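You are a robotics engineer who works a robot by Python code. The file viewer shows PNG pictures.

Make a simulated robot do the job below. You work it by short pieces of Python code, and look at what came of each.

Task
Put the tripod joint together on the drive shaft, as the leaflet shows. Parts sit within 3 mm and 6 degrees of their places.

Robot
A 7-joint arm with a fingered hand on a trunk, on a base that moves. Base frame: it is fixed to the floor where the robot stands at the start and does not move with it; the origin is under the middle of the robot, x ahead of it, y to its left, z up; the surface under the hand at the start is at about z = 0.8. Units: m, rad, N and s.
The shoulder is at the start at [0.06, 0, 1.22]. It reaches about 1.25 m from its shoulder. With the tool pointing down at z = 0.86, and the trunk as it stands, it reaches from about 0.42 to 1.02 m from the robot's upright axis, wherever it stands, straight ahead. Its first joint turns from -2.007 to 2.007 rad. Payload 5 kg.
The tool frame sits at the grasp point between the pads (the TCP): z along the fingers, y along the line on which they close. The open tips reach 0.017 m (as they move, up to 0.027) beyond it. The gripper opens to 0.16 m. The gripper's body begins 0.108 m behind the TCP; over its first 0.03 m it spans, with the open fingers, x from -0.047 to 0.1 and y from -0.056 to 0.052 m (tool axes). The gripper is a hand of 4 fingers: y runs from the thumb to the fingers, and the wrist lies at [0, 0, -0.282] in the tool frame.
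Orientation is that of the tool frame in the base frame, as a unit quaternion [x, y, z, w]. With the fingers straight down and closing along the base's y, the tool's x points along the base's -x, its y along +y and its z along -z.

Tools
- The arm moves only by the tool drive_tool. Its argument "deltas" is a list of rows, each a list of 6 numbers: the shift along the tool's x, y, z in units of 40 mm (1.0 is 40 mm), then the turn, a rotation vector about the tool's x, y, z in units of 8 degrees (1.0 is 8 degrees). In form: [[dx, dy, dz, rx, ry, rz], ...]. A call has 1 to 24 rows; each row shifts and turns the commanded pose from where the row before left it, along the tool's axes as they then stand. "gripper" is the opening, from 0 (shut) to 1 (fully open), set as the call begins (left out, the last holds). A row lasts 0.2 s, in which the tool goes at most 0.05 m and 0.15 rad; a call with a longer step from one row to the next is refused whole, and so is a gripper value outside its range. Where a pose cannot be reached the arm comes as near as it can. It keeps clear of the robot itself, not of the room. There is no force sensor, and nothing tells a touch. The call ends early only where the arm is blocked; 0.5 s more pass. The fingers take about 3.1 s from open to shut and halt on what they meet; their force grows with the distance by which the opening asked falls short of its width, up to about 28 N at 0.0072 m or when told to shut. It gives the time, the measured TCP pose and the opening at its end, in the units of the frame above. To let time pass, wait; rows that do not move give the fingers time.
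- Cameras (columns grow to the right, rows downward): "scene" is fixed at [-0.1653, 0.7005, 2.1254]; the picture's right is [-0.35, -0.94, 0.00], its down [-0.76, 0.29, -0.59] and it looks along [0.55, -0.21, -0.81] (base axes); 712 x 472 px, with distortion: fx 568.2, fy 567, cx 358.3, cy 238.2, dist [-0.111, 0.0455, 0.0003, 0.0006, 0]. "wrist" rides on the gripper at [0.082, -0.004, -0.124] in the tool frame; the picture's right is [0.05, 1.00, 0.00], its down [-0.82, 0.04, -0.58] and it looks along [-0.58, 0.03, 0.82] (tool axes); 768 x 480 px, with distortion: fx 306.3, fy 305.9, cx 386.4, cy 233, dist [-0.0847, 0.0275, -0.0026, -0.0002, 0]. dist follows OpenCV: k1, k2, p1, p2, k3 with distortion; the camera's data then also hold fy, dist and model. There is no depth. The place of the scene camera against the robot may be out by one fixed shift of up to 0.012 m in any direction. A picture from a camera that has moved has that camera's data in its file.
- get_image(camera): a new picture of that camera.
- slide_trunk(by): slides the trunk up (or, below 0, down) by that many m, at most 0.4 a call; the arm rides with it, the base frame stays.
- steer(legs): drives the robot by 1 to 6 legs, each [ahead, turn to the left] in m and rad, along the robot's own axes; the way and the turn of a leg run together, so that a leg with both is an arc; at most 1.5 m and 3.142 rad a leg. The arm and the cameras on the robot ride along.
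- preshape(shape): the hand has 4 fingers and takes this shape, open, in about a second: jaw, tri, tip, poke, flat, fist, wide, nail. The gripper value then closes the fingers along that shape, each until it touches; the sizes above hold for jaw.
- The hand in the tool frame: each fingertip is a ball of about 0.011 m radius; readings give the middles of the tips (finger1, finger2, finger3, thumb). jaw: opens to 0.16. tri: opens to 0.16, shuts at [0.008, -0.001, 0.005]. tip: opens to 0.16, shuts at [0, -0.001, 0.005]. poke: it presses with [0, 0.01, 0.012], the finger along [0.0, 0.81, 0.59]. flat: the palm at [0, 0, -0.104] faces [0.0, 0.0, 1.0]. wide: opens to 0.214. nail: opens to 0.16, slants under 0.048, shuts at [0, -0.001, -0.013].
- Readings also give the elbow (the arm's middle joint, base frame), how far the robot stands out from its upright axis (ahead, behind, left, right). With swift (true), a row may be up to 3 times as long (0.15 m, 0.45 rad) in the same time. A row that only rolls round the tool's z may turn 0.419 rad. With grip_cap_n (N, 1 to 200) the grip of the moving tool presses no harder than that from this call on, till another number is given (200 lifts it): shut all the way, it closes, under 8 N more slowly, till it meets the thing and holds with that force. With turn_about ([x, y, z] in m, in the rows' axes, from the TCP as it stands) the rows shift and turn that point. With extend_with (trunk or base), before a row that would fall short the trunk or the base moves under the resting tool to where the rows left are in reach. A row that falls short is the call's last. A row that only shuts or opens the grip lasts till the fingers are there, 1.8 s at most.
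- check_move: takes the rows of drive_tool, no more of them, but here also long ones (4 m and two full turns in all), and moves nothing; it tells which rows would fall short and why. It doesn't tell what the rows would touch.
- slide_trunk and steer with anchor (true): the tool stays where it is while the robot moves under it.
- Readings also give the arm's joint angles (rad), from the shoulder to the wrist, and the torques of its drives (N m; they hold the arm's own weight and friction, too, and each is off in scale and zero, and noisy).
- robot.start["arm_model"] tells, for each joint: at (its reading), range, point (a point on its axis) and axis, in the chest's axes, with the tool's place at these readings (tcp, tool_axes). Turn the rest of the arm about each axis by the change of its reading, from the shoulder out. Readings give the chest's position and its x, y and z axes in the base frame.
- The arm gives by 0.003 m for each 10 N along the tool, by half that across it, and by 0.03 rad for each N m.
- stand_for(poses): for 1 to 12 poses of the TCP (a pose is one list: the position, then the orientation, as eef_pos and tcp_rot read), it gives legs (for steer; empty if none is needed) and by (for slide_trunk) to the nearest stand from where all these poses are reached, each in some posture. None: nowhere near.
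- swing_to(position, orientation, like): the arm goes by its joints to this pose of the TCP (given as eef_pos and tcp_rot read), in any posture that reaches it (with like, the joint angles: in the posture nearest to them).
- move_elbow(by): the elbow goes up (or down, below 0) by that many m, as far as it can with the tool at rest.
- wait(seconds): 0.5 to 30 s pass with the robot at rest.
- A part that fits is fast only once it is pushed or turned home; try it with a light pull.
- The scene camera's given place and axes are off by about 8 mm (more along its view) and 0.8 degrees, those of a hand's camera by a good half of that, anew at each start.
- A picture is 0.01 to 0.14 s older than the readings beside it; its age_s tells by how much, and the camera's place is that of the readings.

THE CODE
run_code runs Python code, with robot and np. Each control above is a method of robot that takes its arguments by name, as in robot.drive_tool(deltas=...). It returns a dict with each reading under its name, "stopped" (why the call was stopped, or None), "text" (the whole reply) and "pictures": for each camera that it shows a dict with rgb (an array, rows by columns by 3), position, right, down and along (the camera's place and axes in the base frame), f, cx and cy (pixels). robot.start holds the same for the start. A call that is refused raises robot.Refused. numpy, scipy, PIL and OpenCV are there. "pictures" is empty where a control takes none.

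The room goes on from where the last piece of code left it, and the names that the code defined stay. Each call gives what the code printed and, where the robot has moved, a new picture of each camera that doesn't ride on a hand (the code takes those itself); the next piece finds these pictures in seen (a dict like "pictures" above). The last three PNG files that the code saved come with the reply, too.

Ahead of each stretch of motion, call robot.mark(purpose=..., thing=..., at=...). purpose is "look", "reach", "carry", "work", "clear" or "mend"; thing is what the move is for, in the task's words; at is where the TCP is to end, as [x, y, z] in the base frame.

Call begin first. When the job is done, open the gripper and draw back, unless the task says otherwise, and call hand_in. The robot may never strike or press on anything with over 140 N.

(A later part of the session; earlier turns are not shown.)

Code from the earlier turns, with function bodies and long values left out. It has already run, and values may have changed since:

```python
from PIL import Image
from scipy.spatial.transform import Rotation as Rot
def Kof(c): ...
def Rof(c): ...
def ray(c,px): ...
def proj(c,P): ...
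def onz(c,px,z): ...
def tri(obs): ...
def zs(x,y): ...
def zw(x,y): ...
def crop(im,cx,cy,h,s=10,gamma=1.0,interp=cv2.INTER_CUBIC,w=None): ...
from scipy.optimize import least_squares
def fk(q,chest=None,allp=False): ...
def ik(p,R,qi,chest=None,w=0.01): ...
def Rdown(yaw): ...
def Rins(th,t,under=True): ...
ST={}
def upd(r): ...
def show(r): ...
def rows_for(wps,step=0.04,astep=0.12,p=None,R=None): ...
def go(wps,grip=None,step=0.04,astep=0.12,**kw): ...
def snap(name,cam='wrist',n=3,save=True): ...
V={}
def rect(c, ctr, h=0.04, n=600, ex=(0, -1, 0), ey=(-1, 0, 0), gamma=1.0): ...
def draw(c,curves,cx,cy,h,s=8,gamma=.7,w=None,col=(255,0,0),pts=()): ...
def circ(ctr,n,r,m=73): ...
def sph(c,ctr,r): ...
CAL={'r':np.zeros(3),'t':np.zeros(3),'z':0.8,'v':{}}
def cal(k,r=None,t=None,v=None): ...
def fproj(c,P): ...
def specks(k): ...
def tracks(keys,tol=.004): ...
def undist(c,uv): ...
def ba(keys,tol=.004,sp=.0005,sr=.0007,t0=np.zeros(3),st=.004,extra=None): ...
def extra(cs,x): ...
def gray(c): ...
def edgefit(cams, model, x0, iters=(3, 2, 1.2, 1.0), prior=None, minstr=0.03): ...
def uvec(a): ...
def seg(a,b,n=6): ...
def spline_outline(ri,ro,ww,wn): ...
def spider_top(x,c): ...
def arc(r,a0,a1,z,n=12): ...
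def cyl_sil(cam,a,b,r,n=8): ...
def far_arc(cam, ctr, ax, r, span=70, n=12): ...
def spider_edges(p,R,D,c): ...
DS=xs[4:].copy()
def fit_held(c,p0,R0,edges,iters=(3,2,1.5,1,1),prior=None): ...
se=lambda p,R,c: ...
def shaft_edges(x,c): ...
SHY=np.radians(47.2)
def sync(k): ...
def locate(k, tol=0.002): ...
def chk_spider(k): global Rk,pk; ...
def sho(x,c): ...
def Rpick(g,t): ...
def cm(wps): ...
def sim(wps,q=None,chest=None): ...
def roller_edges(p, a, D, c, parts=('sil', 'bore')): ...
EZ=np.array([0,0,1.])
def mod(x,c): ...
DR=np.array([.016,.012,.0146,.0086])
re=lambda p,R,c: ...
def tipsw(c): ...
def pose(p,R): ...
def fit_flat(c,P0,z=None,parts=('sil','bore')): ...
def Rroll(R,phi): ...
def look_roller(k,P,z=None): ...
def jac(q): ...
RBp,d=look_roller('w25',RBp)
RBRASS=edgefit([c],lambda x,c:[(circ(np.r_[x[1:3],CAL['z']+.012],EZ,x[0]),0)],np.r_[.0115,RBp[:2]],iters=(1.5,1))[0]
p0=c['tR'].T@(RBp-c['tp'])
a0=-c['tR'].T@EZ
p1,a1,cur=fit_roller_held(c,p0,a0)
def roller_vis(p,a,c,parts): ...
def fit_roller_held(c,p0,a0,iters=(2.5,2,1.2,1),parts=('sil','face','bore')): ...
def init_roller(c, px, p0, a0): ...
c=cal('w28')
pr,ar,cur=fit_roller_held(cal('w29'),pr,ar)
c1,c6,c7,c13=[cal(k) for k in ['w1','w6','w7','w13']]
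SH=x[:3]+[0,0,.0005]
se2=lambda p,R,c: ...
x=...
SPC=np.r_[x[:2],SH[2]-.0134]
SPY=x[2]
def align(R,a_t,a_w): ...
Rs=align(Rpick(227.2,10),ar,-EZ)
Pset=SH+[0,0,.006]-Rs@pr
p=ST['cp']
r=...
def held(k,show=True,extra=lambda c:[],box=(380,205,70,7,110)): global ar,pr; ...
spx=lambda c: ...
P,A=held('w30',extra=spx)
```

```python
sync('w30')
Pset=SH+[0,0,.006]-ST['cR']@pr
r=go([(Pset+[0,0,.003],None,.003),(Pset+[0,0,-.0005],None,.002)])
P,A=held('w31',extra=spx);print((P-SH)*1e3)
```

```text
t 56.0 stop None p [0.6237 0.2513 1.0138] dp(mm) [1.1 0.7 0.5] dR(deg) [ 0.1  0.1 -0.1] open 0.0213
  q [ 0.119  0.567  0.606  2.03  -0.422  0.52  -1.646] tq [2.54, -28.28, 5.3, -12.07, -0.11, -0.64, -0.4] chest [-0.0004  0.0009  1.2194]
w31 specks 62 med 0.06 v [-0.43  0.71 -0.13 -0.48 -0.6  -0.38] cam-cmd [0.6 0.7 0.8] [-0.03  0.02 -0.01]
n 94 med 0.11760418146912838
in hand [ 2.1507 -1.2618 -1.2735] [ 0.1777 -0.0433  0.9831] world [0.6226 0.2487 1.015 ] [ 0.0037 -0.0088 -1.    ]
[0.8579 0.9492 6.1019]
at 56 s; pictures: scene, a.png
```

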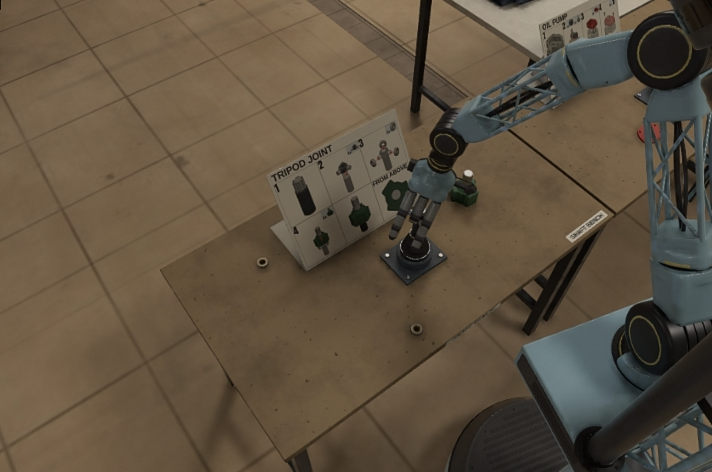

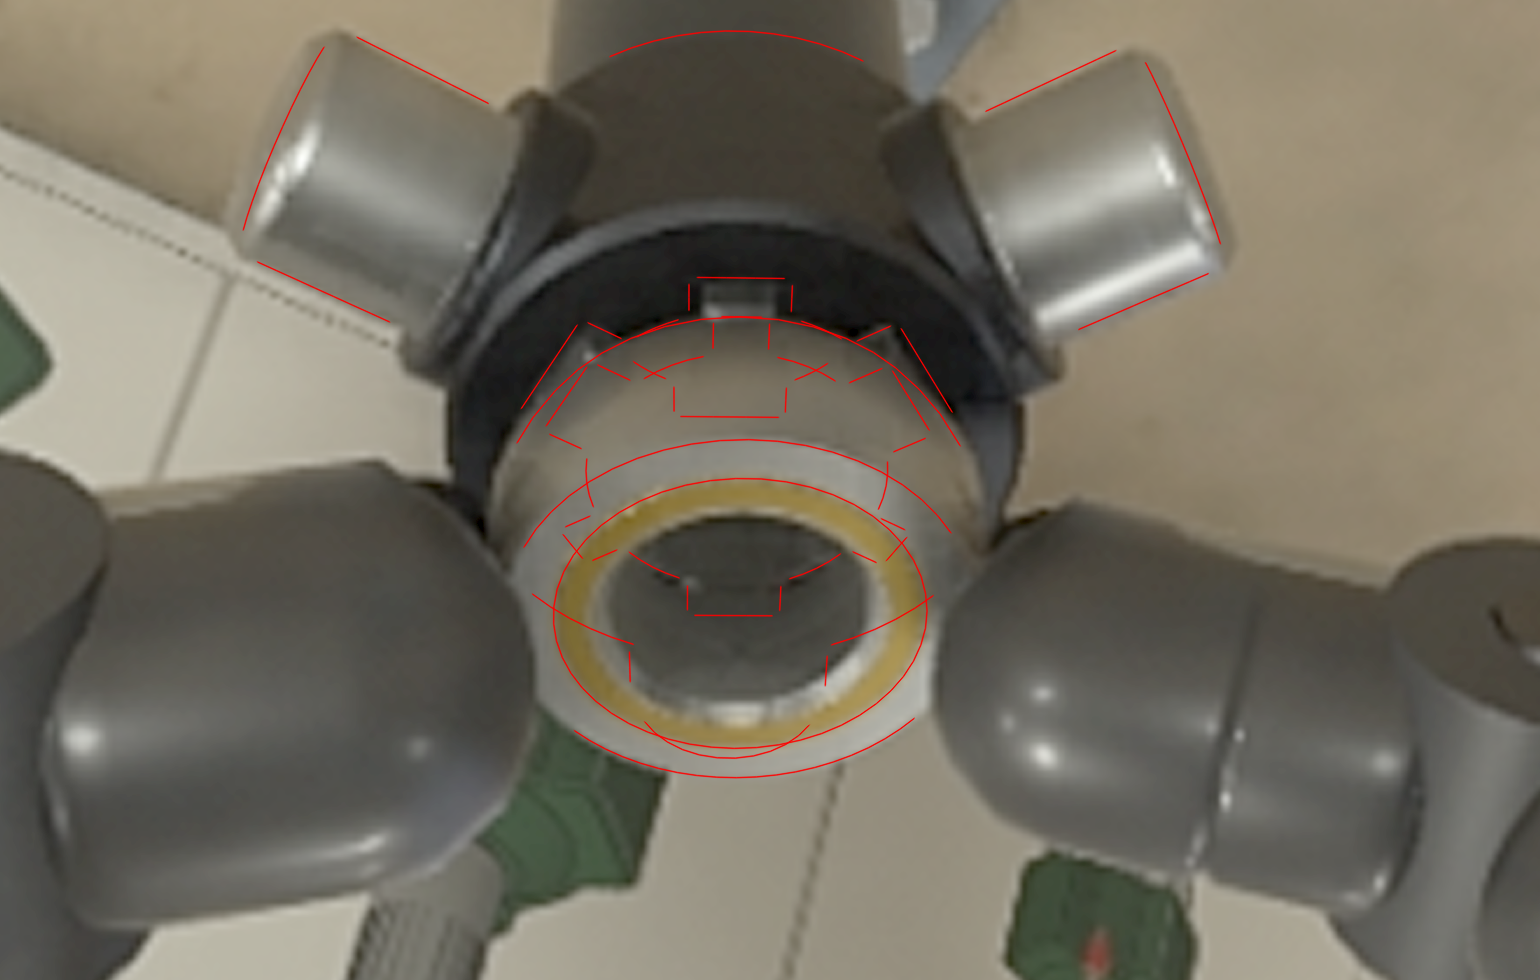

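```python
sync('w31');PR=P.copy();PR[2]=SH[2]+.006
robot.mark(purpose='reach',thing='roller',at=PR.tolist())
r=go([(ST['cp'],None)]*2,grip=.042/.16);print(r['fingertips'])
snap('w32',save=False);c=locate('w32');PR=fit_flat(c,PR,PR[2]);print('rests at',(PR-SH)*1e3)
pg=np.array([1.5,-.6,-4.5])*1e-3
R0_=ST['cR'].copy();p0_=R0_.T@(PR-ST['cp']);R1_=Rroll(Rpick(227.3,40),-1.5);rv=Rot.from_matrix(R0_.T@R1_).as_rotvec()
w=[]
for s in np.linspace(0,1,6)[1:]:
    R=R0_@Rot.from_rotvec(rv*s).as_matrix();w.append((PR-R@(p0_+(pg-p0_)*s),R))
r=go(w);print(r['fingertips'])
snap('w33',save=False);c=locate('w33')
def fit_w(c,P,z):
    x=edgefit([c],lambda x,c:roller_vis(np.r_[x,z],EZ,c,('face','bore'))+roller_edges(np.r_[x,z],EZ,DR,c,('sil',)),P[:2],iters=(2,1.5,1),prior=np.array([.0004,.0004]));return np.r_[x,z]
P2=fit_w(c,PR,PR[2]);print((P2-PR)*1e3,'in tool',c['tR'].T@(PR-c['tp'])*1e3)
Image.fromarray(draw(c,spx(c)[-26:]+[p for p,_ in re(PR,np.eye(3),c)],380,205,70,7,.6,w=110)).save('a.png')
```

```text
t 57.8 stop None p [0.6238 0.2513 1.0137] dp(mm) [ 0.6  0.  -0.4] dR(deg) [ 0.13  0.08 -0.09] open 0.0416
  q [ 0.119  0.567  0.606  2.03  -0.422  0.518 -1.646] tq [2.43, -29.0, 4.99, -12.66, -0.2, -0.67, -0.37] chest [-0.0004  0.0009  1.2193]
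[[0.0301, 0.125, -0.0149], [0.0002, 0.0313, -0.0121], [-0.0293, 0.1223, -0.0129], [-0.0006, -0.0345, -0.014]]
w32 specks 70 med 0.06 v [-0.33  0.65 -0.23 -0.33 -0.54 -0.32] cam-cmd [ 0.2 -0.1 -0.2] [ 0.01 -0.02 -0.01]
n 62 med 0.1474759260551108
rests at [1.0225 0.8492 6.    ]
t 59.3 stop None p [0.6265 0.2513 1.0116] dp(mm) [ 1.6 -0.7 -0.8] dR(deg) [ 0.06 -0.16 -0.15] open 0.0417
  q [ 0.291  0.555  0.621  2.325 -0.496 -0.243 -1.724] tq [2.21, -24.83, 3.99, -10.41, -0.13, -1.83, -0.33] chest [-0.0005  0.0011  1.2193]
[[0.0301, 0.125, -0.0149], [0.0002, 0.0313, -0.0121], [-0.0293, 0.1223, -0.0129], [-0.0006, -0.0345, -0.014]]
w33 specks 45 med 0.08 v [ 1.81  0.92 -0.32 -0.2  -1.33 -2.14] cam-cmd [ 1.5 -0.6 -0.9] [-0.17 -0.36 -0.23]
n 108 med 0.2066044764361747
[0.5392 0.1938 0.    ] in tool [ 1.354   0.9206 -5.5417]
at 59 s; pictures: scene, a.png
```

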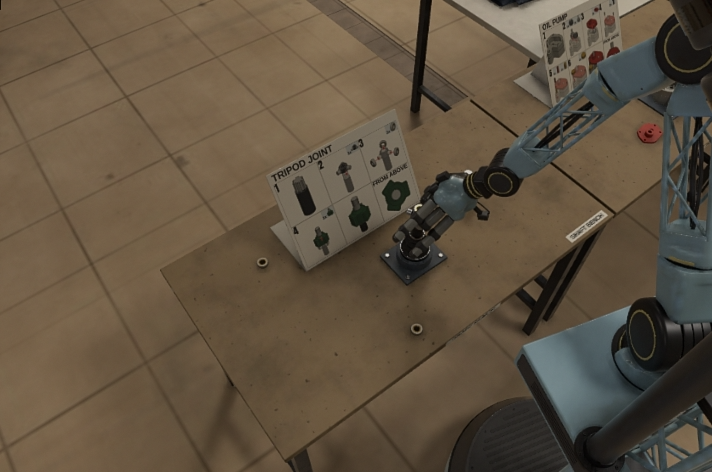

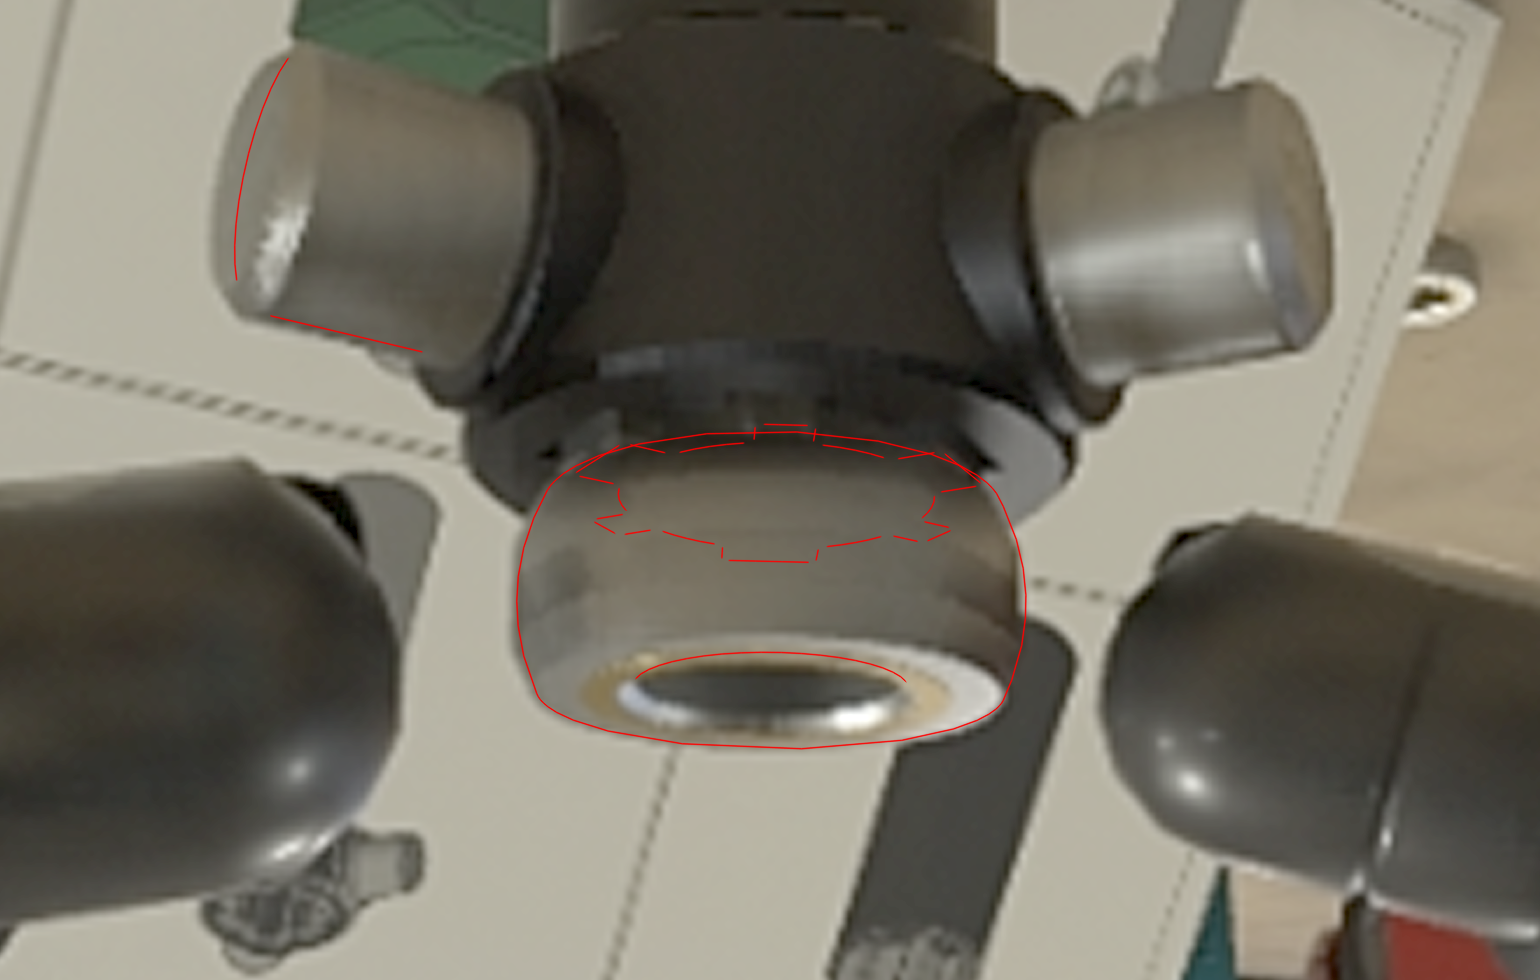

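```python
sync('w33')
p=ST['cp']+ST['cR']@np.array([0,.0015,-.0006])
r=go([(p,None)]*7,grip=0,grip_cap_n=10);print(r['fingertips'])
snap('w34',save=False)
Image.fromarray(np.vstack([crop(V[k]['rgb'],380,215,50,7,.6,w=110) for k in ['w33','w34']])).save('a.png')
```

```text
t 61.3 stop None p [0.625  0.2526 1.0131] dp(mm) [-0.1  0.5  1.1] dR(deg) [0.23 0.19 0.08] open 0.0243
  q [ 0.293  0.552  0.625  2.328 -0.497 -0.239 -1.721] tq [2.37, -24.56, 5.26, -9.32, -0.33, -1.4, -0.34] chest [ 0.0001 -0.0003  1.2203]
[[0.0303, 0.1058, -0.0001], [-0.0001, 0.0216, -0.0117], [-0.0298, 0.1064, -0.0011], [0.0, -0.0272, -0.0144]]
at 61 s; pictures: scene, a.png
```

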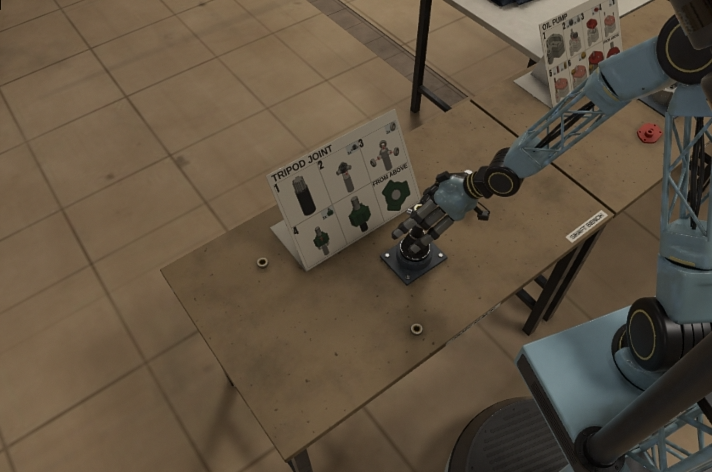

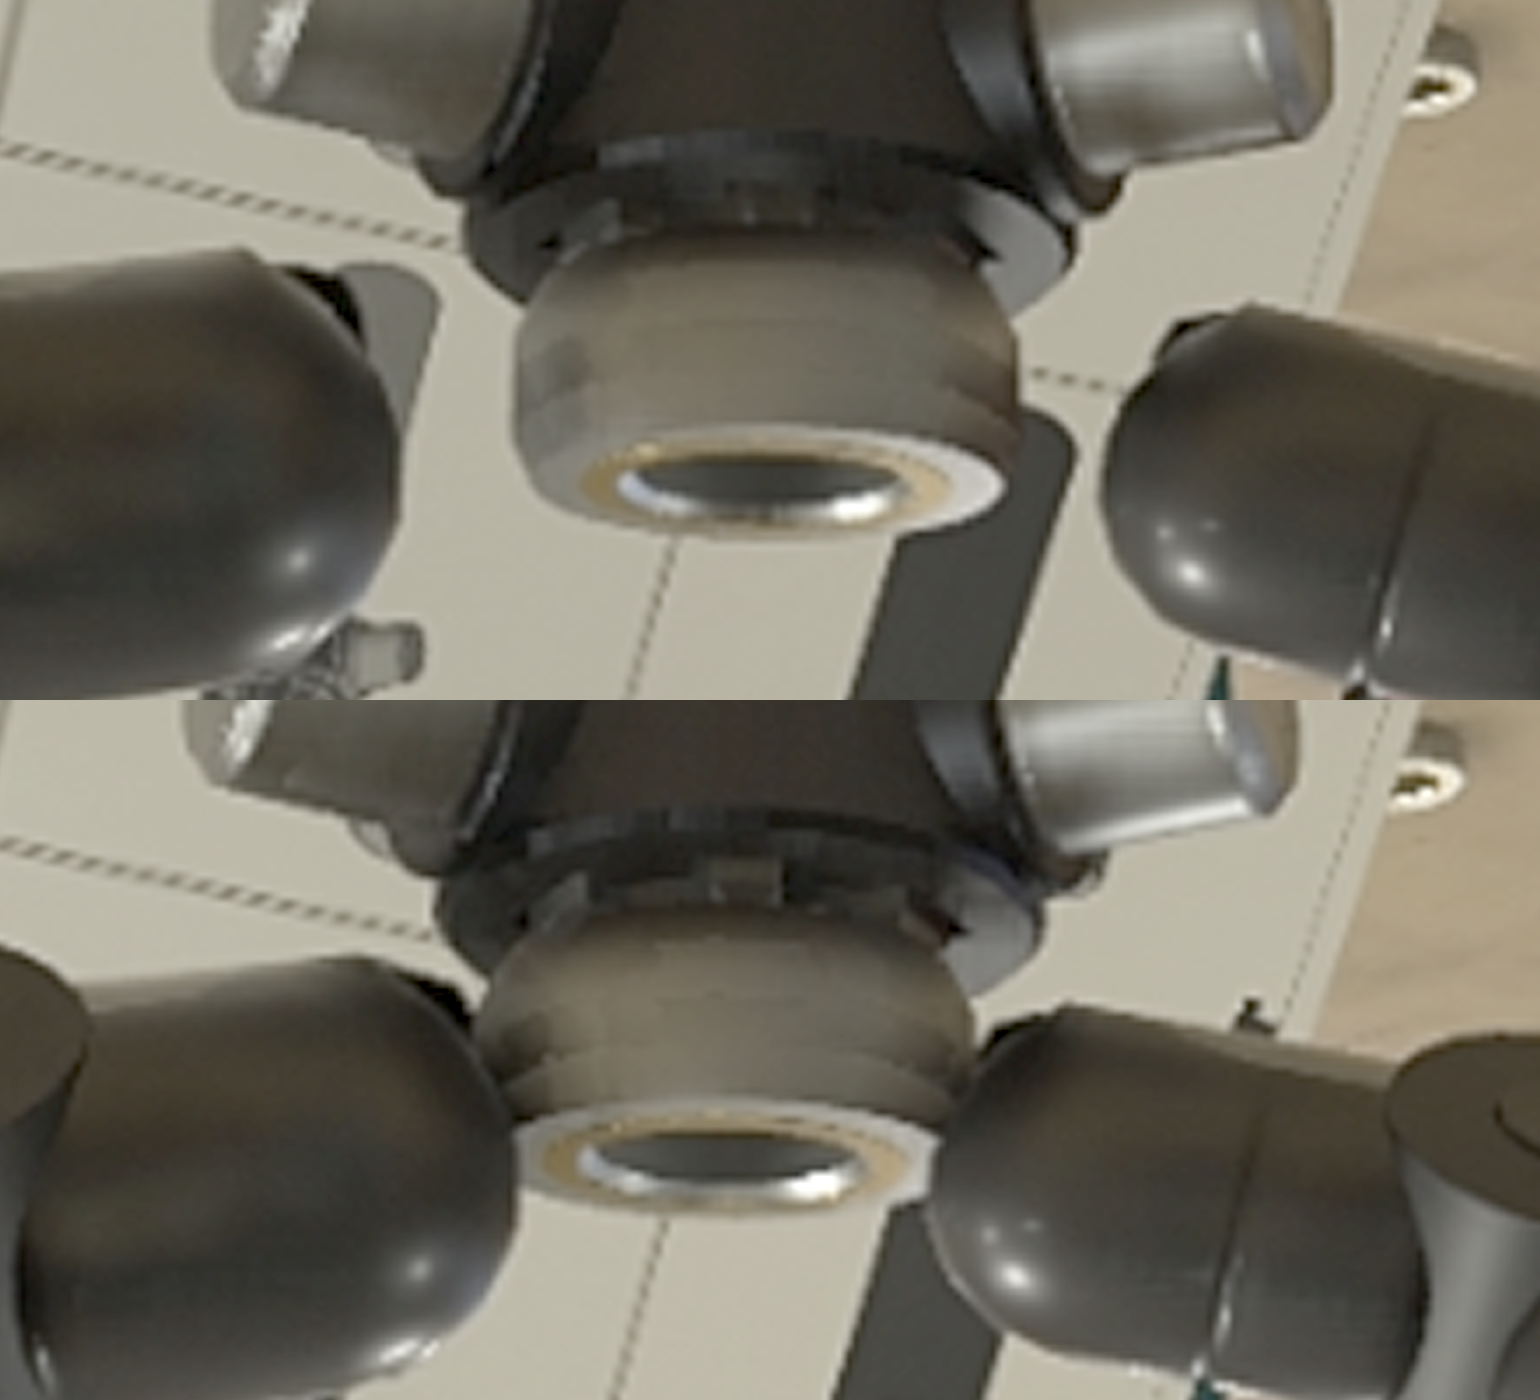

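```python
U1=uvec(SPY)
robot.mark(purpose='carry',thing='roller',at=(SPC+.027*U1).tolist())
c=cal('w34');pr=np.array([1,-1.3,-3.5])*1e-3;ar=-c['tR'].T@EZ
pr,ar,cur=fit_roller_held(c,init_roller(c,(270+722/7,165+458/7),pr,ar),ar);print(pr*1e3,ar)
r=go([(ST['cp']+[0,0,.007],None,.002)]);print(r['fingertips'])
P,A=held('w35',box=(380,215,55,7,110));print((P-SH)*1e3)
```

```text
n 78 med 0.12796944231196716
[ 1.7147 -1.929  -3.8697] [ 0.6458 -0.0161  0.7634]
t 62.4 stop None p [0.6242 0.2522 1.019 ] dp(mm) [-0.9  0.1  0. ] dR(deg) [0.36 0.25 0.02] open 0.0225
  q [ 0.311  0.545  0.642  2.328 -0.504 -0.229 -1.712] tq [2.85, -24.83, 5.24, -10.68, -0.34, -1.7, -0.31] chest [ 0.0001 -0.0002  1.2203]
[[0.0298, 0.0945, 0.0046], [-0.0001, 0.0208, -0.0108], [-0.0305, 0.0972, 0.0047], [-0.0002, -0.026, -0.014]]
w35 specks 46 med 0.07 v [ 0.31 -0.03 -0.78 -0.93 -0.59 -0.05] cam-cmd [-0.8 -0.6 -0.6] [0.06 0.13 0.11]
n 84 med 0.153120855585863
in hand [ 1.6828 -1.7675 -2.9328] [ 0.6413 -0.0272  0.7668] world [0.6235 0.2479 1.0195] [ 0.0105 -0.0054 -0.9999]
[ 1.7579  0.194  10.5976]
at 62 s; pictures: scene, a.png
```

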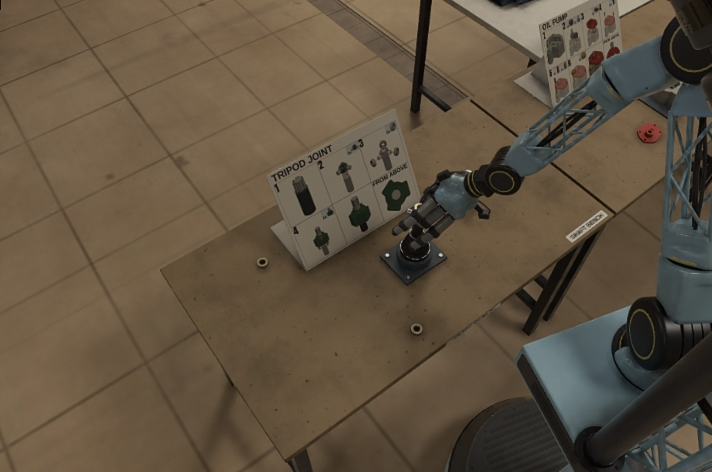

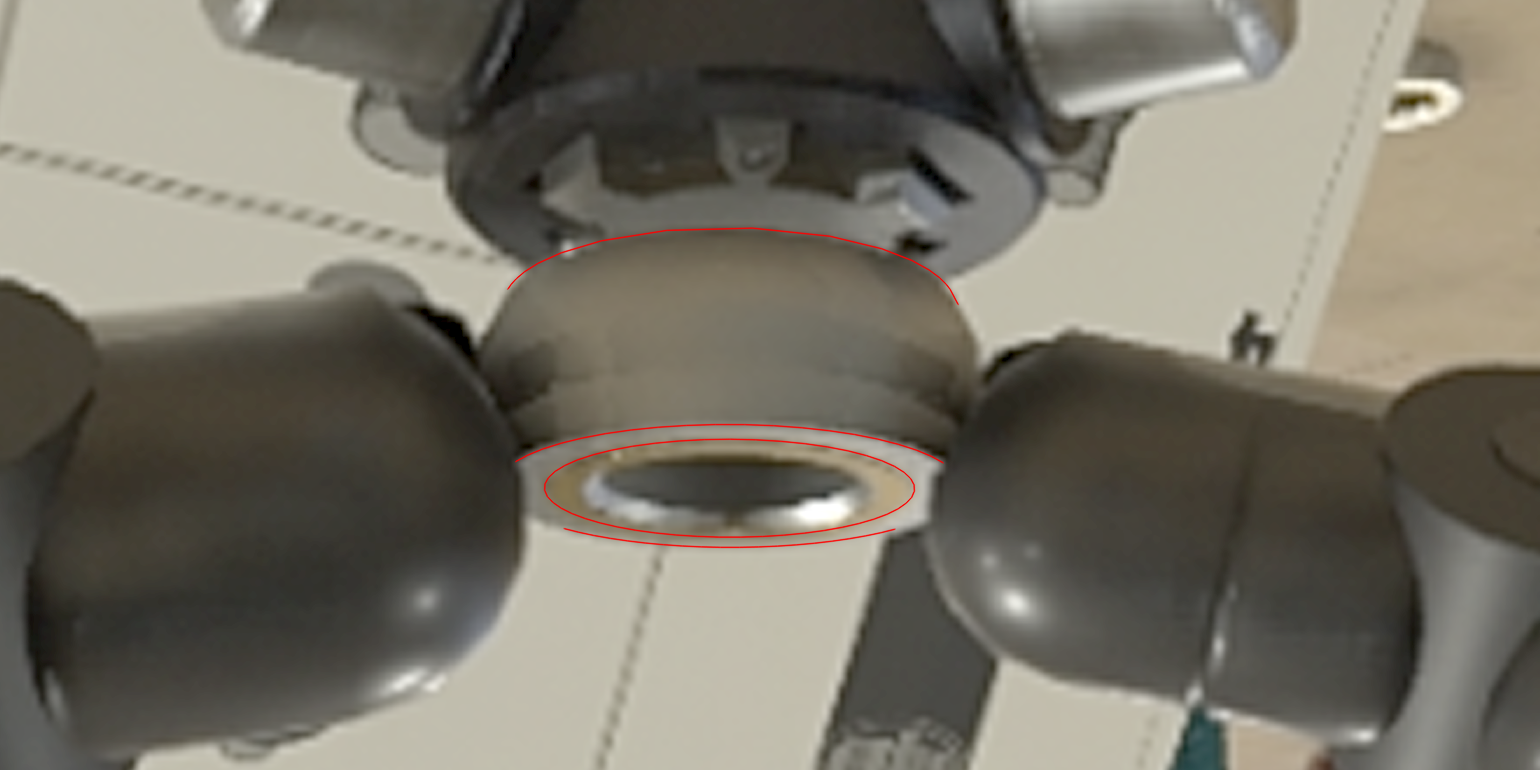

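```python
sync('w35')
RI=align(Rins(np.degrees(SPY),40,False),ar,-U1)
def at(P,R): return (P-R@pr,R)
Rm=lambda s,Ra,Rb: Ra@Rot.from_rotvec(Rot.from_matrix(Ra.T@Rb).as_rotvec()*s).as_matrix()
Ra=ST['cR'].copy()
w=[at(SH+[0,0,.028]+.008*U1,Rm(.15,Ra,RI)),at(SH+[0,0,.035]+.035*U1,Rm(.55,Ra,RI)),at(SPC+[0,0,.025]+.054*U1,Rm(.92,Ra,RI)),at(SPC+[0,0,.004]+.052*U1,RI)+(.015,),at(SPC+.049*U1,RI)]
sim(w);rr=cm(w)
if 'every row is in reach' in rr['text']:
    r=go(w);print(r['fingertips'])
    def pin_curves(c,k,P=None,Y=None):
        P=SPC if P is None else P;Y=SPY if Y is None else Y
        u=uvec(Y+k*2*np.pi/3);return cyl_sil(c['position'],P+u*.022,P+u*.034,.008)+[circ(P+u*.034,u,.008),circ(P+u*.0352,u,.0068)]
    allx=lambda c:sum([pin_curves(c,k) for k in range(3)],[])+[p for p,_ in shaft_edges(np.r_[SH-[0,0,.0006],SHY,.01,.0128,.0065,.0035],c)]
    P,A=held('w36',extra=allx,box=(380,170,90,6,120))
    def rel(P,A,u):
        v=np.cross(EZ,u);d=(P-SPC)*1e3;print('along %.2f  side %.2f  up %.2f mm;  axis side %.2f up %.2f deg'%(d@u,d@v,d[2],np.degrees(-A@v),np.degrees(-A[2])))
    rel(P,A,U1);Image.fromarray(V['w36']['rgb']).save('b.png')
```

```text
[ 0.27  0.51  0.69  2.19 -0.45  0.16 -1.67] 0.0
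[-0.04  0.69  0.58  1.7  -0.45  1.05 -1.58] 0.0
[-0.29  1.04  0.45  1.19 -0.47  1.76 -1.58] 0.0
[-0.33  1.14  0.43  1.09 -0.48  1.88 -1.59] 0.0
[-0.32  1.14  0.42  1.1  -0.48  1.87 -1.59] 0.0
7 every row is in reach
fingertips at the last pose, as now bent (base frame): [[0.569, 0.334, 1.013], [0.644, 0.305, 1.0], [0.595, 0.363, 0.967], [0.679, 0.274, 1.002]]
t 66.1 stop None p [0.6558 0.2829 0.9908] dp(mm) [ 3.2 -1.  -1.5] dR(deg) [-0.1   0.22 -0.  ] open 0.0213
  q [-0.321  1.145  0.433  1.089 -0.485  1.874 -1.59 ] tq [2.61, -46.98, 4.8, -13.76, -0.32, 1.54, -0.46] chest [0.0005 0.0027 1.2196]
[[0.0297, 0.0998, 0.0019], [-0.0001, 0.0208, -0.0108], [-0.0301, 0.0993, 0.0021], [-0.0006, -0.0258, -0.0132]]
w36 specks 49 med 0.08 v [ 0.64  0.54 -1.15  0.87 -0.43  1.36] cam-cmd [ 1.7 -0.1 -0.5] [ 0.04  0.28 -0.02]
n 75 med 0.2132288833064484
in hand [ 3.6965 -2.1671 -5.0436] [ 0.6483 -0.0439  0.7602] world [0.6569 0.2834 0.9979] [-0.6645 -0.7471  0.0124]
along 50.40  side -1.72  up 2.41 mm;  axis side 0.94 up -0.71 deg
at 66 s; pictures: scene, a.png, b.png
```

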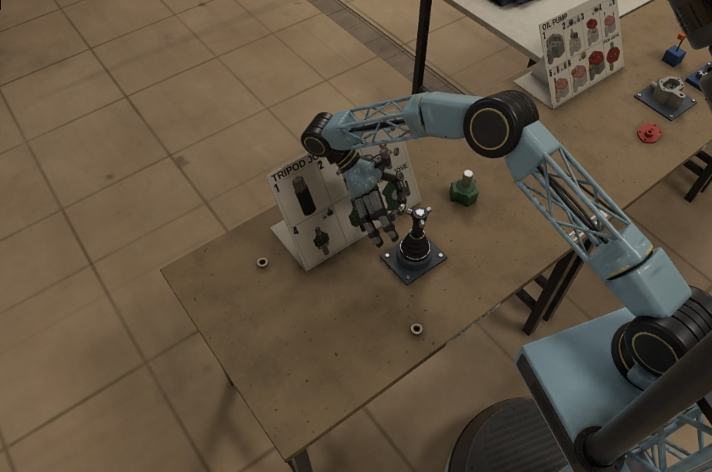

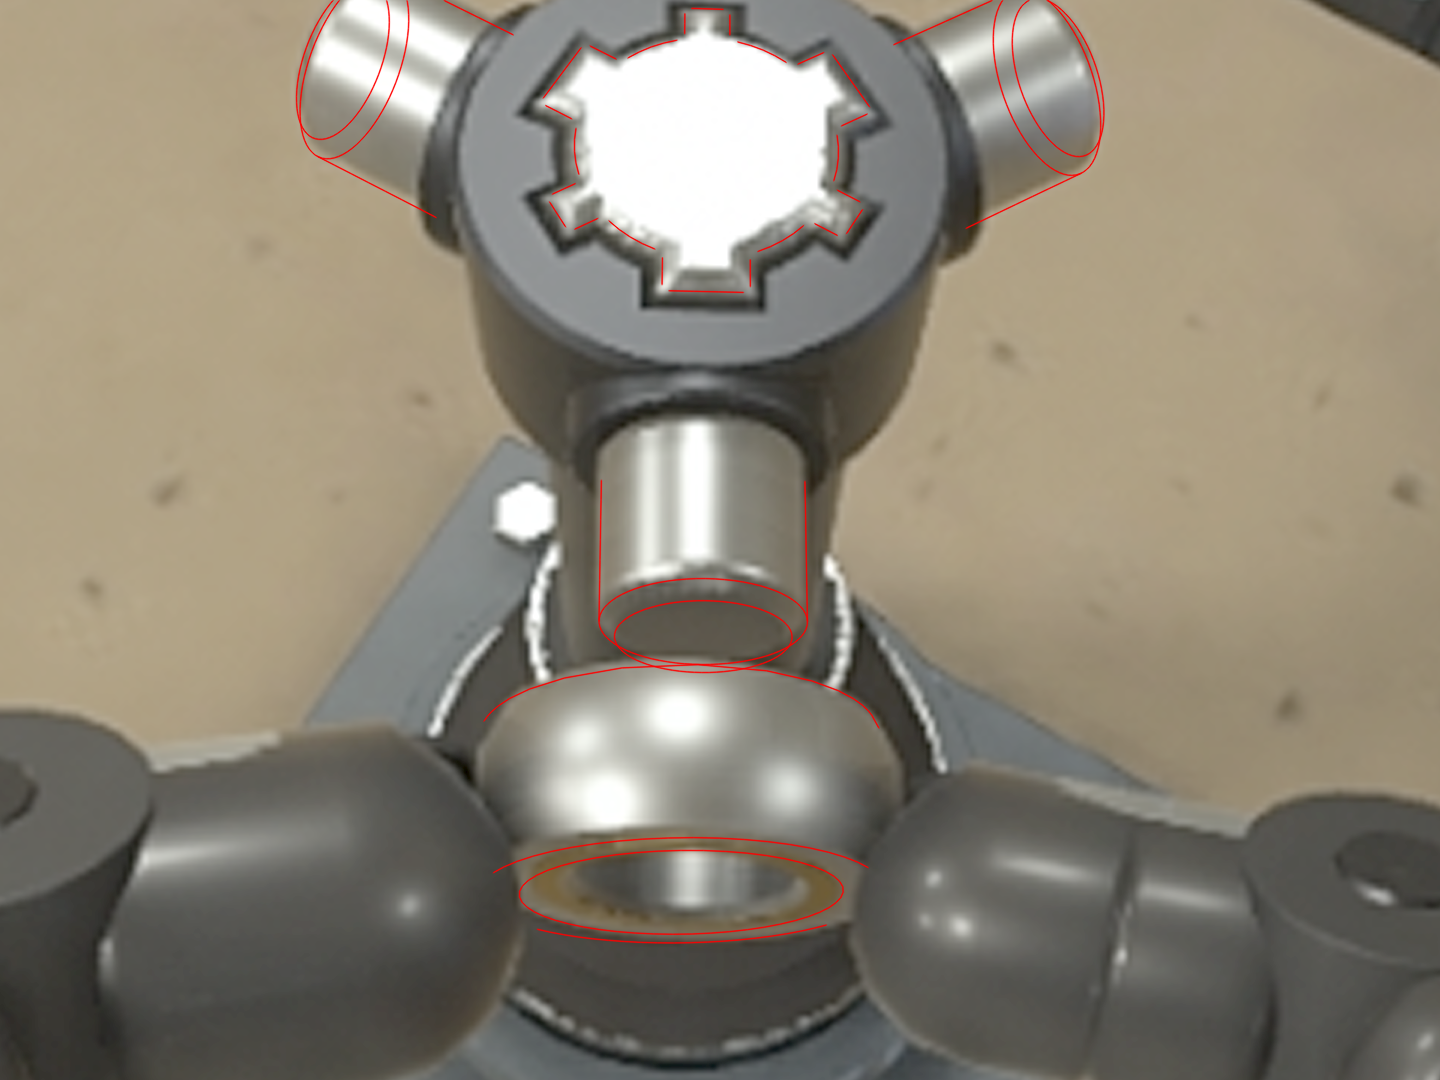

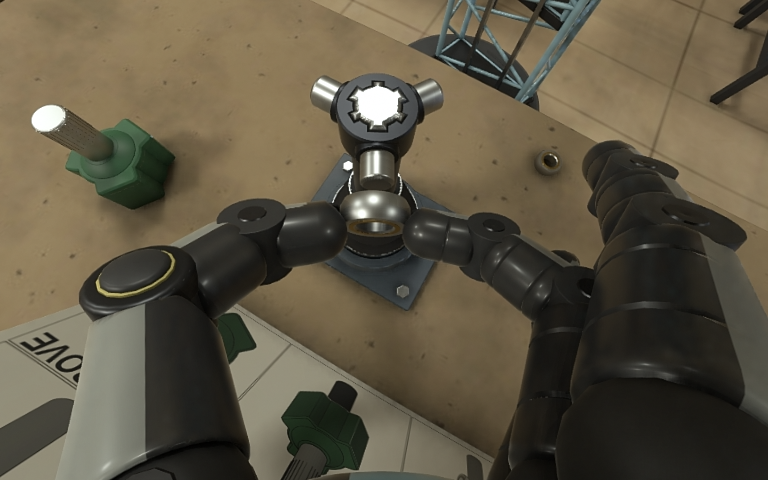

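```python
c=cal('w36')
def yel(c):
    f=c['rgb'].astype(np.float32);d=dict(c);y=((f[...,0]+f[...,1])/2-f[...,2])/(f.mean(2)+20);d['rgb']=np.repeat((np.clip(y*260+20,0,255))[...,None],3,2).astype(np.uint8);d['name']='yel';return d
Image.fromarray(np.vstack([crop(c['rgb'],376,213,30,14,.6,w=55),crop(yel(c)['rgb'],376,213,30,14,1,w=55)])).save('a.png')
```

```text
at 66 s; pictures: a.png
```

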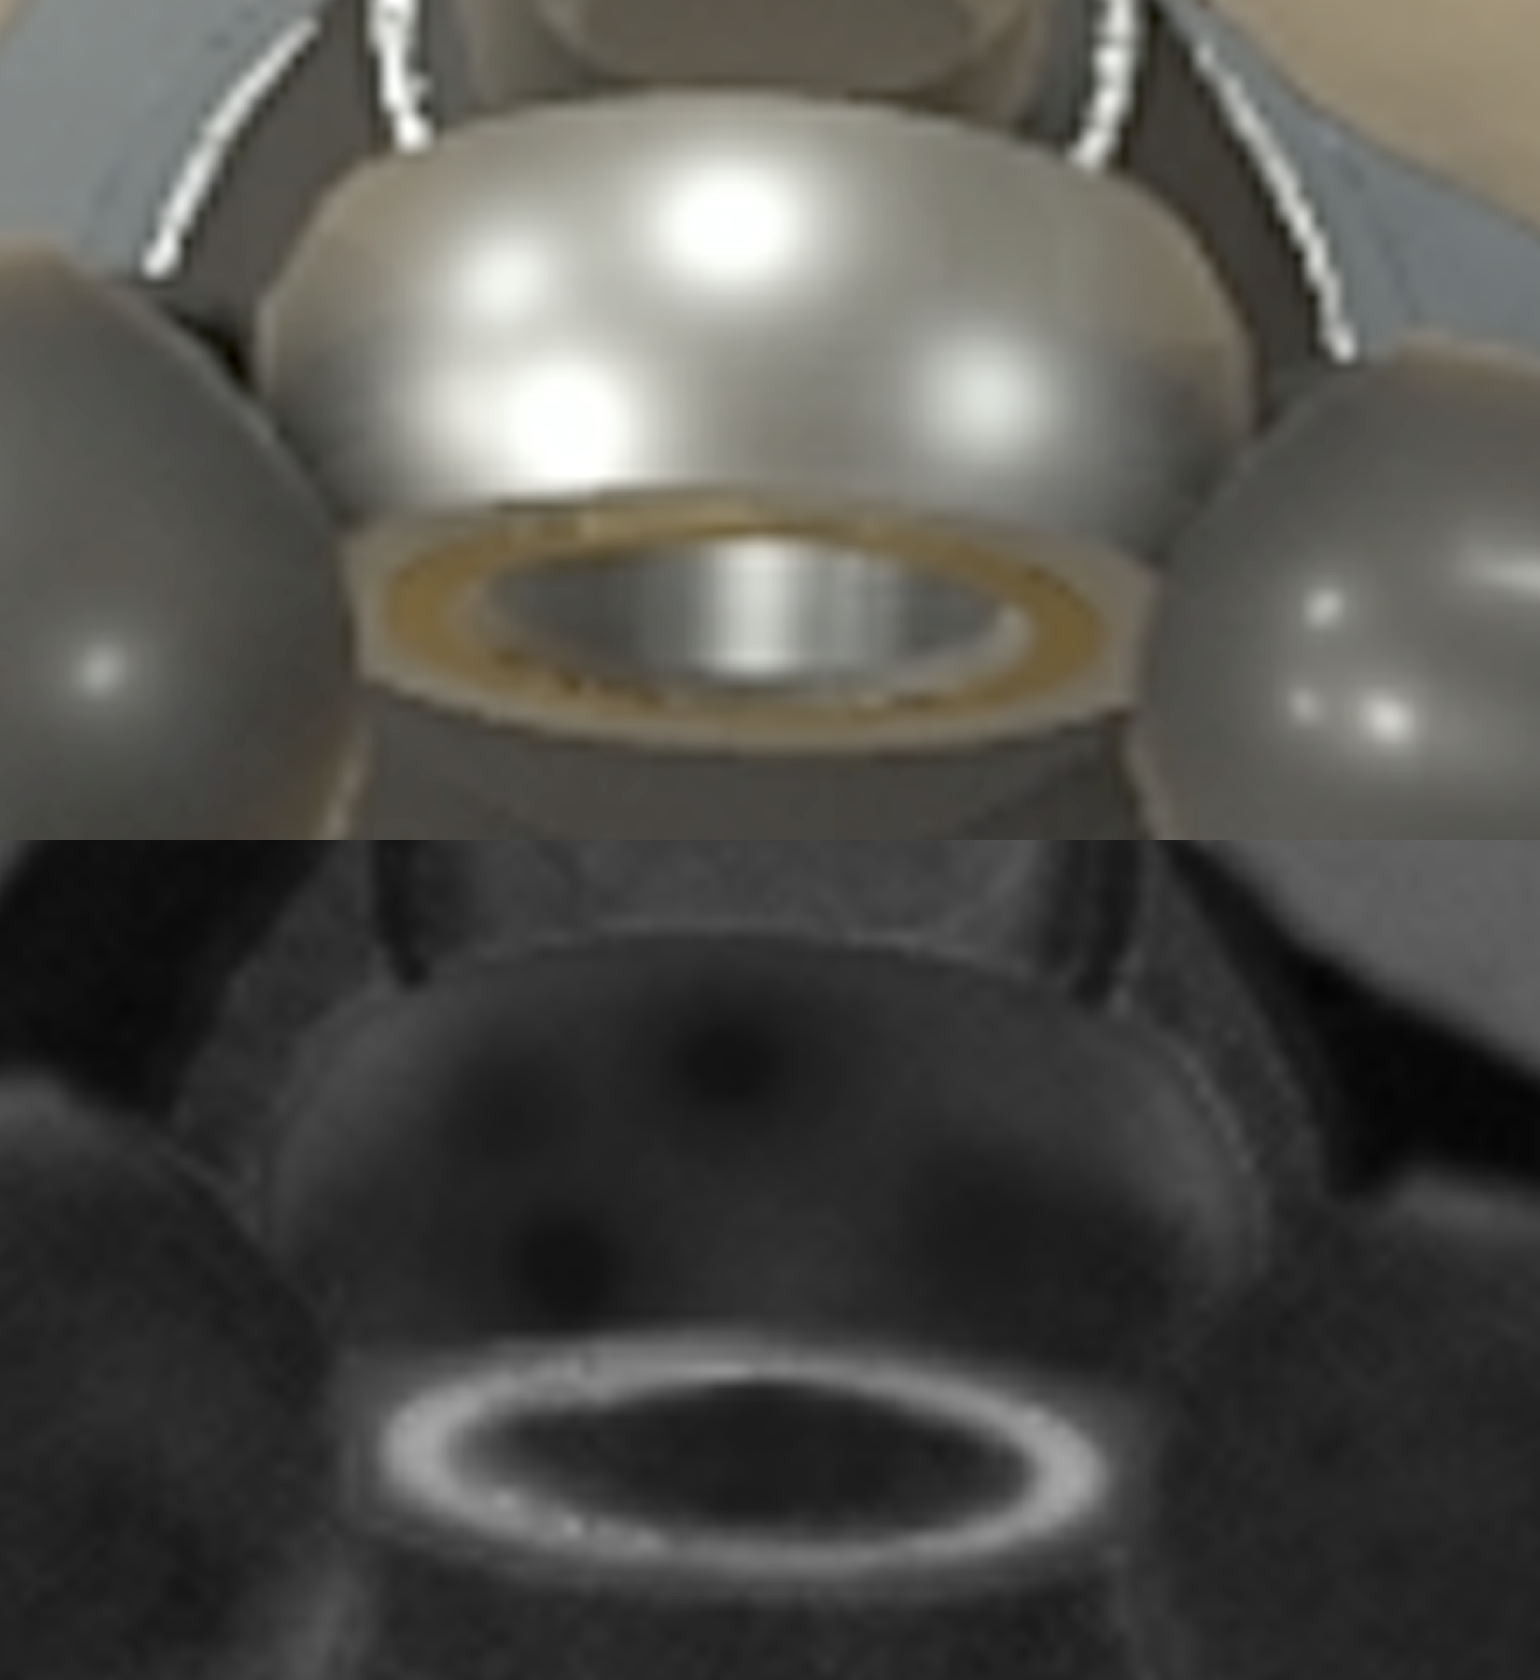

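```python
def rv2(p,a,c,D,full=False):
    d=c['position']-p
    if d@a<0:a=-a
    e1=d-a*(d@a);e1/=np.linalg.norm(e1);e2=np.cross(a,e1)
    ring=lambda r,h,a0,a1,n:p+h*a+r*(np.cos(np.radians(np.linspace(a0,a1,n)))[:,None]*e1+np.sin(np.radians(np.linspace(a0,a1,n)))[:,None]*e2)
    Ro,T,Rf,Rbr=D
    if c['name']=='yel': return [(ring(Rbr,T/2,0,360,60),0)]
    hs=np.linspace(-T/2,T/2,25);rs=Ro-(Ro-Rf)*(hs/(T/2))**2
    allp=np.vstack([ring(r,h,0,358,180) for r,h in zip(rs,hs)])
    w=-d/np.linalg.norm(d);b2=np.cross(w,e2);b2*=np.sign(b2@(e1-a));Q=allp-c['position'];Q=Q/(Q@w)[:,None];xy=np.c_[Q@e2,Q@b2]
    t=np.radians(np.r_[np.linspace(2,66,12),np.linspace(70,110,17),np.linspace(114,178,12)]);S=xy@np.c_[np.cos(t),np.sin(t)].T;W=np.exp((S-S.max(0))/6e-5);W/=W.sum(0)
    return [(W.T@allp,0),(ring(Rf,T/2,-58,58,20),0),(ring(Rf,T/2,130,230,20),0)]
ks=['w32','w33','w25','w20'];cs=[cal(k) for k in ks];cams=[]
for i,c in enumerate(cs):
    for d in (dict(c),yel(c)): d['i']=i;cams.append(d)
def mod(x,c):
    P=[np.r_[x[4:6],SH[2]+x[10]+.006],np.r_[x[4:6],SH[2]+x[10]+.006],np.r_[x[6:8],CAL['z']+.006],np.r_[x[8:10],CAL['z']+.006]][c['i']];return rv2(P,EZ,c,x[:4])
x=edgefit(cams,mod,np.r_[.016,.012,.0146,.0117,PR[:2],.7317,.7385,.731,.7391,0],iters=(2,1.5,1),minstr=.02);print(x*1e3);D2=x[:4].copy()
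def fit_held2(c,p0,a0,iters=(2.5,1.5,1,1)):
    b1=np.cross([0,1.,0],a0);b1/=np.linalg.norm(b1);b2=np.cross(a0,b1)
    def mod(x,c):
        a=a0+x[3]*b1+x[4]*b2;return rv2(c['tp']+c['tR']@x[:3],c['tR']@(a/np.linalg.norm(a)),c,D2)
    y=yel(c);x=edgefit([c,y],mod,np.r_[p0,0,0],iters=iters,minstr=.025);a=a0+x[3]*b1+x[4]*b2
    return x[:3],a/np.linalg.norm(a),[p for p,_ in mod(x,c)+mod(x,y)]
for k,p0,a0 in [('w29',[2.7,-1.4,-1.9],[.176,-.03,.984]),('w31',[2.2,-1.3,-1.3],[.176,-.04,.984]),('w33',[1.35,.9,-5.5],[.643,-.02,.766]),('w34',[1.7,-1.9,-3.9],[.645,-.02,.764]),('w35',[1.7,-1.8,-2.9],[.645,-.02,.764]),('w36',[2,-1.8,-2.],[.645,-.03,.764])]:
    c=cal(k);p,a,cur=fit_held2(c,np.array(p0)*1e-3,np.array(a0));print(k,p*1e3,a,((c['tp']+c['tR']@p-SH)*1e3).round(2))
pr,ar=p,a;rel(c['tp']+c['tR']@pr,c['tR']@ar,U1)
Image.fromarray(draw(c,cur,376,213,30,14,.6,w=55)).save('a.png')
```

```text
n 506 med 0.11290596962975702
[ 16.1412  12.1718  14.5659  11.4336 622.6989 248.4298 731.713  738.4588 731.0279 739.1156   0.0968]
n 128 med 0.09669311861182639
w29 [ 2.5535 -1.4848 -1.5674] [ 0.1708 -0.0321  0.9848] [ 108.55  489.02 -187.18]
n 124 med 0.10100419704371157
w31 [ 2.1443 -1.2824 -1.2098] [ 0.1737 -0.0414  0.9839] [0.88 0.95 6.04]
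n 116 med 0.18586655131745583
w33 [ 1.2876  0.6377 -5.6263] [ 0.6389 -0.0117  0.7692] [1.23 0.66 6.1 ]
n 118 med 0.1735029499538051
w34 [ 1.7411 -1.9642 -3.7632] [ 0.6445 -0.015   0.7645] [ 0.93 -0.39  6.12]
n 121 med 0.20185301240886017
w35 [ 1.5901 -1.7509 -2.6961] [ 0.6404 -0.024   0.7677] [ 1.89  0.37 10.48]
n 127 med 0.19353955962025282
w36 [ 1.5493 -1.6433 -0.9347] [0.6256 0.0065 0.7801] [ 33.52  34.77 -15.26]
along 48.63  side -1.13  up -1.86 mm;  axis side -1.95 up 1.01 deg
at 66 s; pictures: a.png
```

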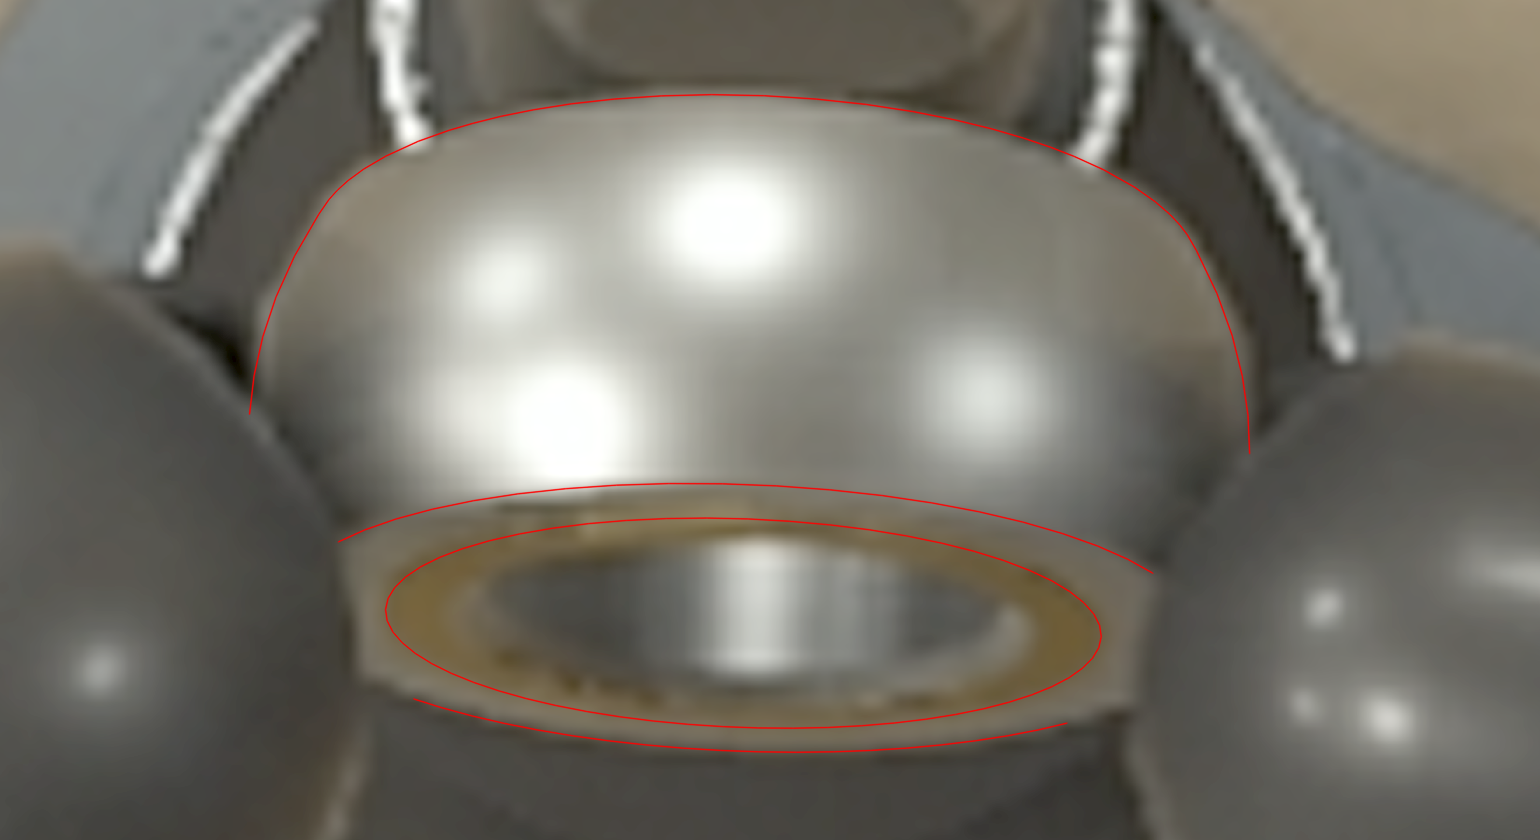

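```python
def sp2(p,Y,D,c,pins=(0,1,2),hub=True):
    rt,Lt,Ro,Hh=D;cam=c['position'];E=[]
    for k in pins:
        u=uvec(Y+k*2*np.pi/3);d=cam-p;far=(d@u)/np.linalg.norm(d)<-.45
        E+=cyl_sil(cam,p+u*(.029 if far else .024),p+u*.0332,rt,8)
        if (cam-(p+u*Lt))@u<0: E.append(far_arc(cam,p+u*Lt,u,rt-.0012,45))
    if hub:
        d=cam-p;a=np.degrees(np.arctan2(d[1],d[0]))
        E.append(p+arc(Ro,a+150,a+210,Hh,12))
    return [(e,0) for e in E]
VIS={'w13':((0,1,2),False),'w30':((1,2),False),'w33':((1,2),False),'w36':((0,1,2),True),'w32':((1,2),False)}
def mod(x,c): return sp2(x[:3],x[3],[x[4],x[5],.0185,.011],c,VIS[c['name']][0],False)
cs=[cal(k) for k in VIS]
x=edgefit(cs,mod,np.r_[SPC,SPY,.008,.0352],iters=(1.5,1,1));print((x[:3]-SH)*1e3,np.degrees(x[3]),x[4:]);DP=[x[4],x[5],.0185,.011];SPC=x[:3].copy();SPY=x[3];U1=uvec(SPY)
c=cal('w36')
x1=edgefit([c],lambda x,c:sp2(x[:3],x[3],DP,c,hub=False),np.r_[SPC,SPY],iters=(1.5,1,1));print('this view',(x1[:3]-SPC)*1e3,np.degrees(x1[3]))
rel(c['tp']+c['tR']@pr,c['tR']@ar,U1)
Image.fromarray(draw(c,[p for p,_ in sp2(x1[:3],x1[3],DP,c,hub=False)],378,130,62,9,.6,w=80)).save('a.png')
```

```text
Traceback (most recent call last):
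  File "code51", line 15, in <module>
    x=edgefit(cs,mod,np.r_[SPC,SPY,.008,.0352],iters=(1.5,1,1));print((x[:3]-SH)*1e3,np.degrees(x[3]),x[4:]);DP=[x[4],x[5],.0185,.011];SPC=x[:3].copy();SPY=x[3];U1=uvec(SPY)
  File "code12", line 32, in edgefit
    s=least_squares(f,x,x_scale=1e-3);x=s.x
  File "code12", line 29, in f
    for (P,_),(u,n,w) in zip(model(x,c),o): e.append((((fproj(c,P)[0]-u)*n).sum(1))[w])
                                                        ~~~~~~~~~~~~~^~
ValueError: operands could not be broadcast together with shapes (8,2) (12,2)
at 66 s; pictures: none, as the robot has not moved
```

```python
def sp2(p,Y,D,c,pins=(0,1,2),hub=False):
    rt,Lt=D[:2];cam=c['position'];E=[]
    for k in pins:
        u=uvec(Y+k*2*np.pi/3);u0=uvec(SPY+k*2*np.pi/3);d=cam-SPC;far=(d@u0)/np.linalg.norm(d)<-.45
        E+=cyl_sil(cam,p+u*(.029 if far else .024),p+u*.0332,rt,8)
        if d@u0<.045: E.append(far_arc(cam,p+u*Lt,u,rt-.0012,40))
    return [(e,0) for e in E]
x=edgefit(cs,mod,np.r_[SPC,SPY,.008,.0352],iters=(1.5,1,1));print((x[:3]-SH)*1e3,np.degrees(x[3]),x[4:]);DP=[x[4],x[5],.0185,.011];SPC=x[:3].copy();SPY=x[3];U1=uvec(SPY)
c=cal('w36')
x1=edgefit([c],lambda x,c:sp2(x[:3],x[3],DP,c,hub=False),np.r_[SPC,SPY],iters=(1.5,1,1));print('this view',(x1[:3]-SPC)*1e3,np.degrees(x1[3]))
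rel(c['tp']+c['tR']@pr,c['tR']@ar,U1)
Image.fromarray(draw(c,[p for p,_ in sp2(x1[:3],x1[3],DP,c,hub=False)],378,130,62,9,.6,w=80)).save('a.png')
```

```text
n 195 med 0.09969995525654257
[ -0.2184  -0.4075 -12.7813] 47.17455701301351 [0.008  0.0349]
n 62 med 0.08491843311688305
this view [-0.0371 -0.0745 -0.1114] 47.1751400390458
along 48.74  side -0.83  up -2.48 mm;  axis side -1.72 up 1.01 deg
at 66 s; pictures: a.png
```

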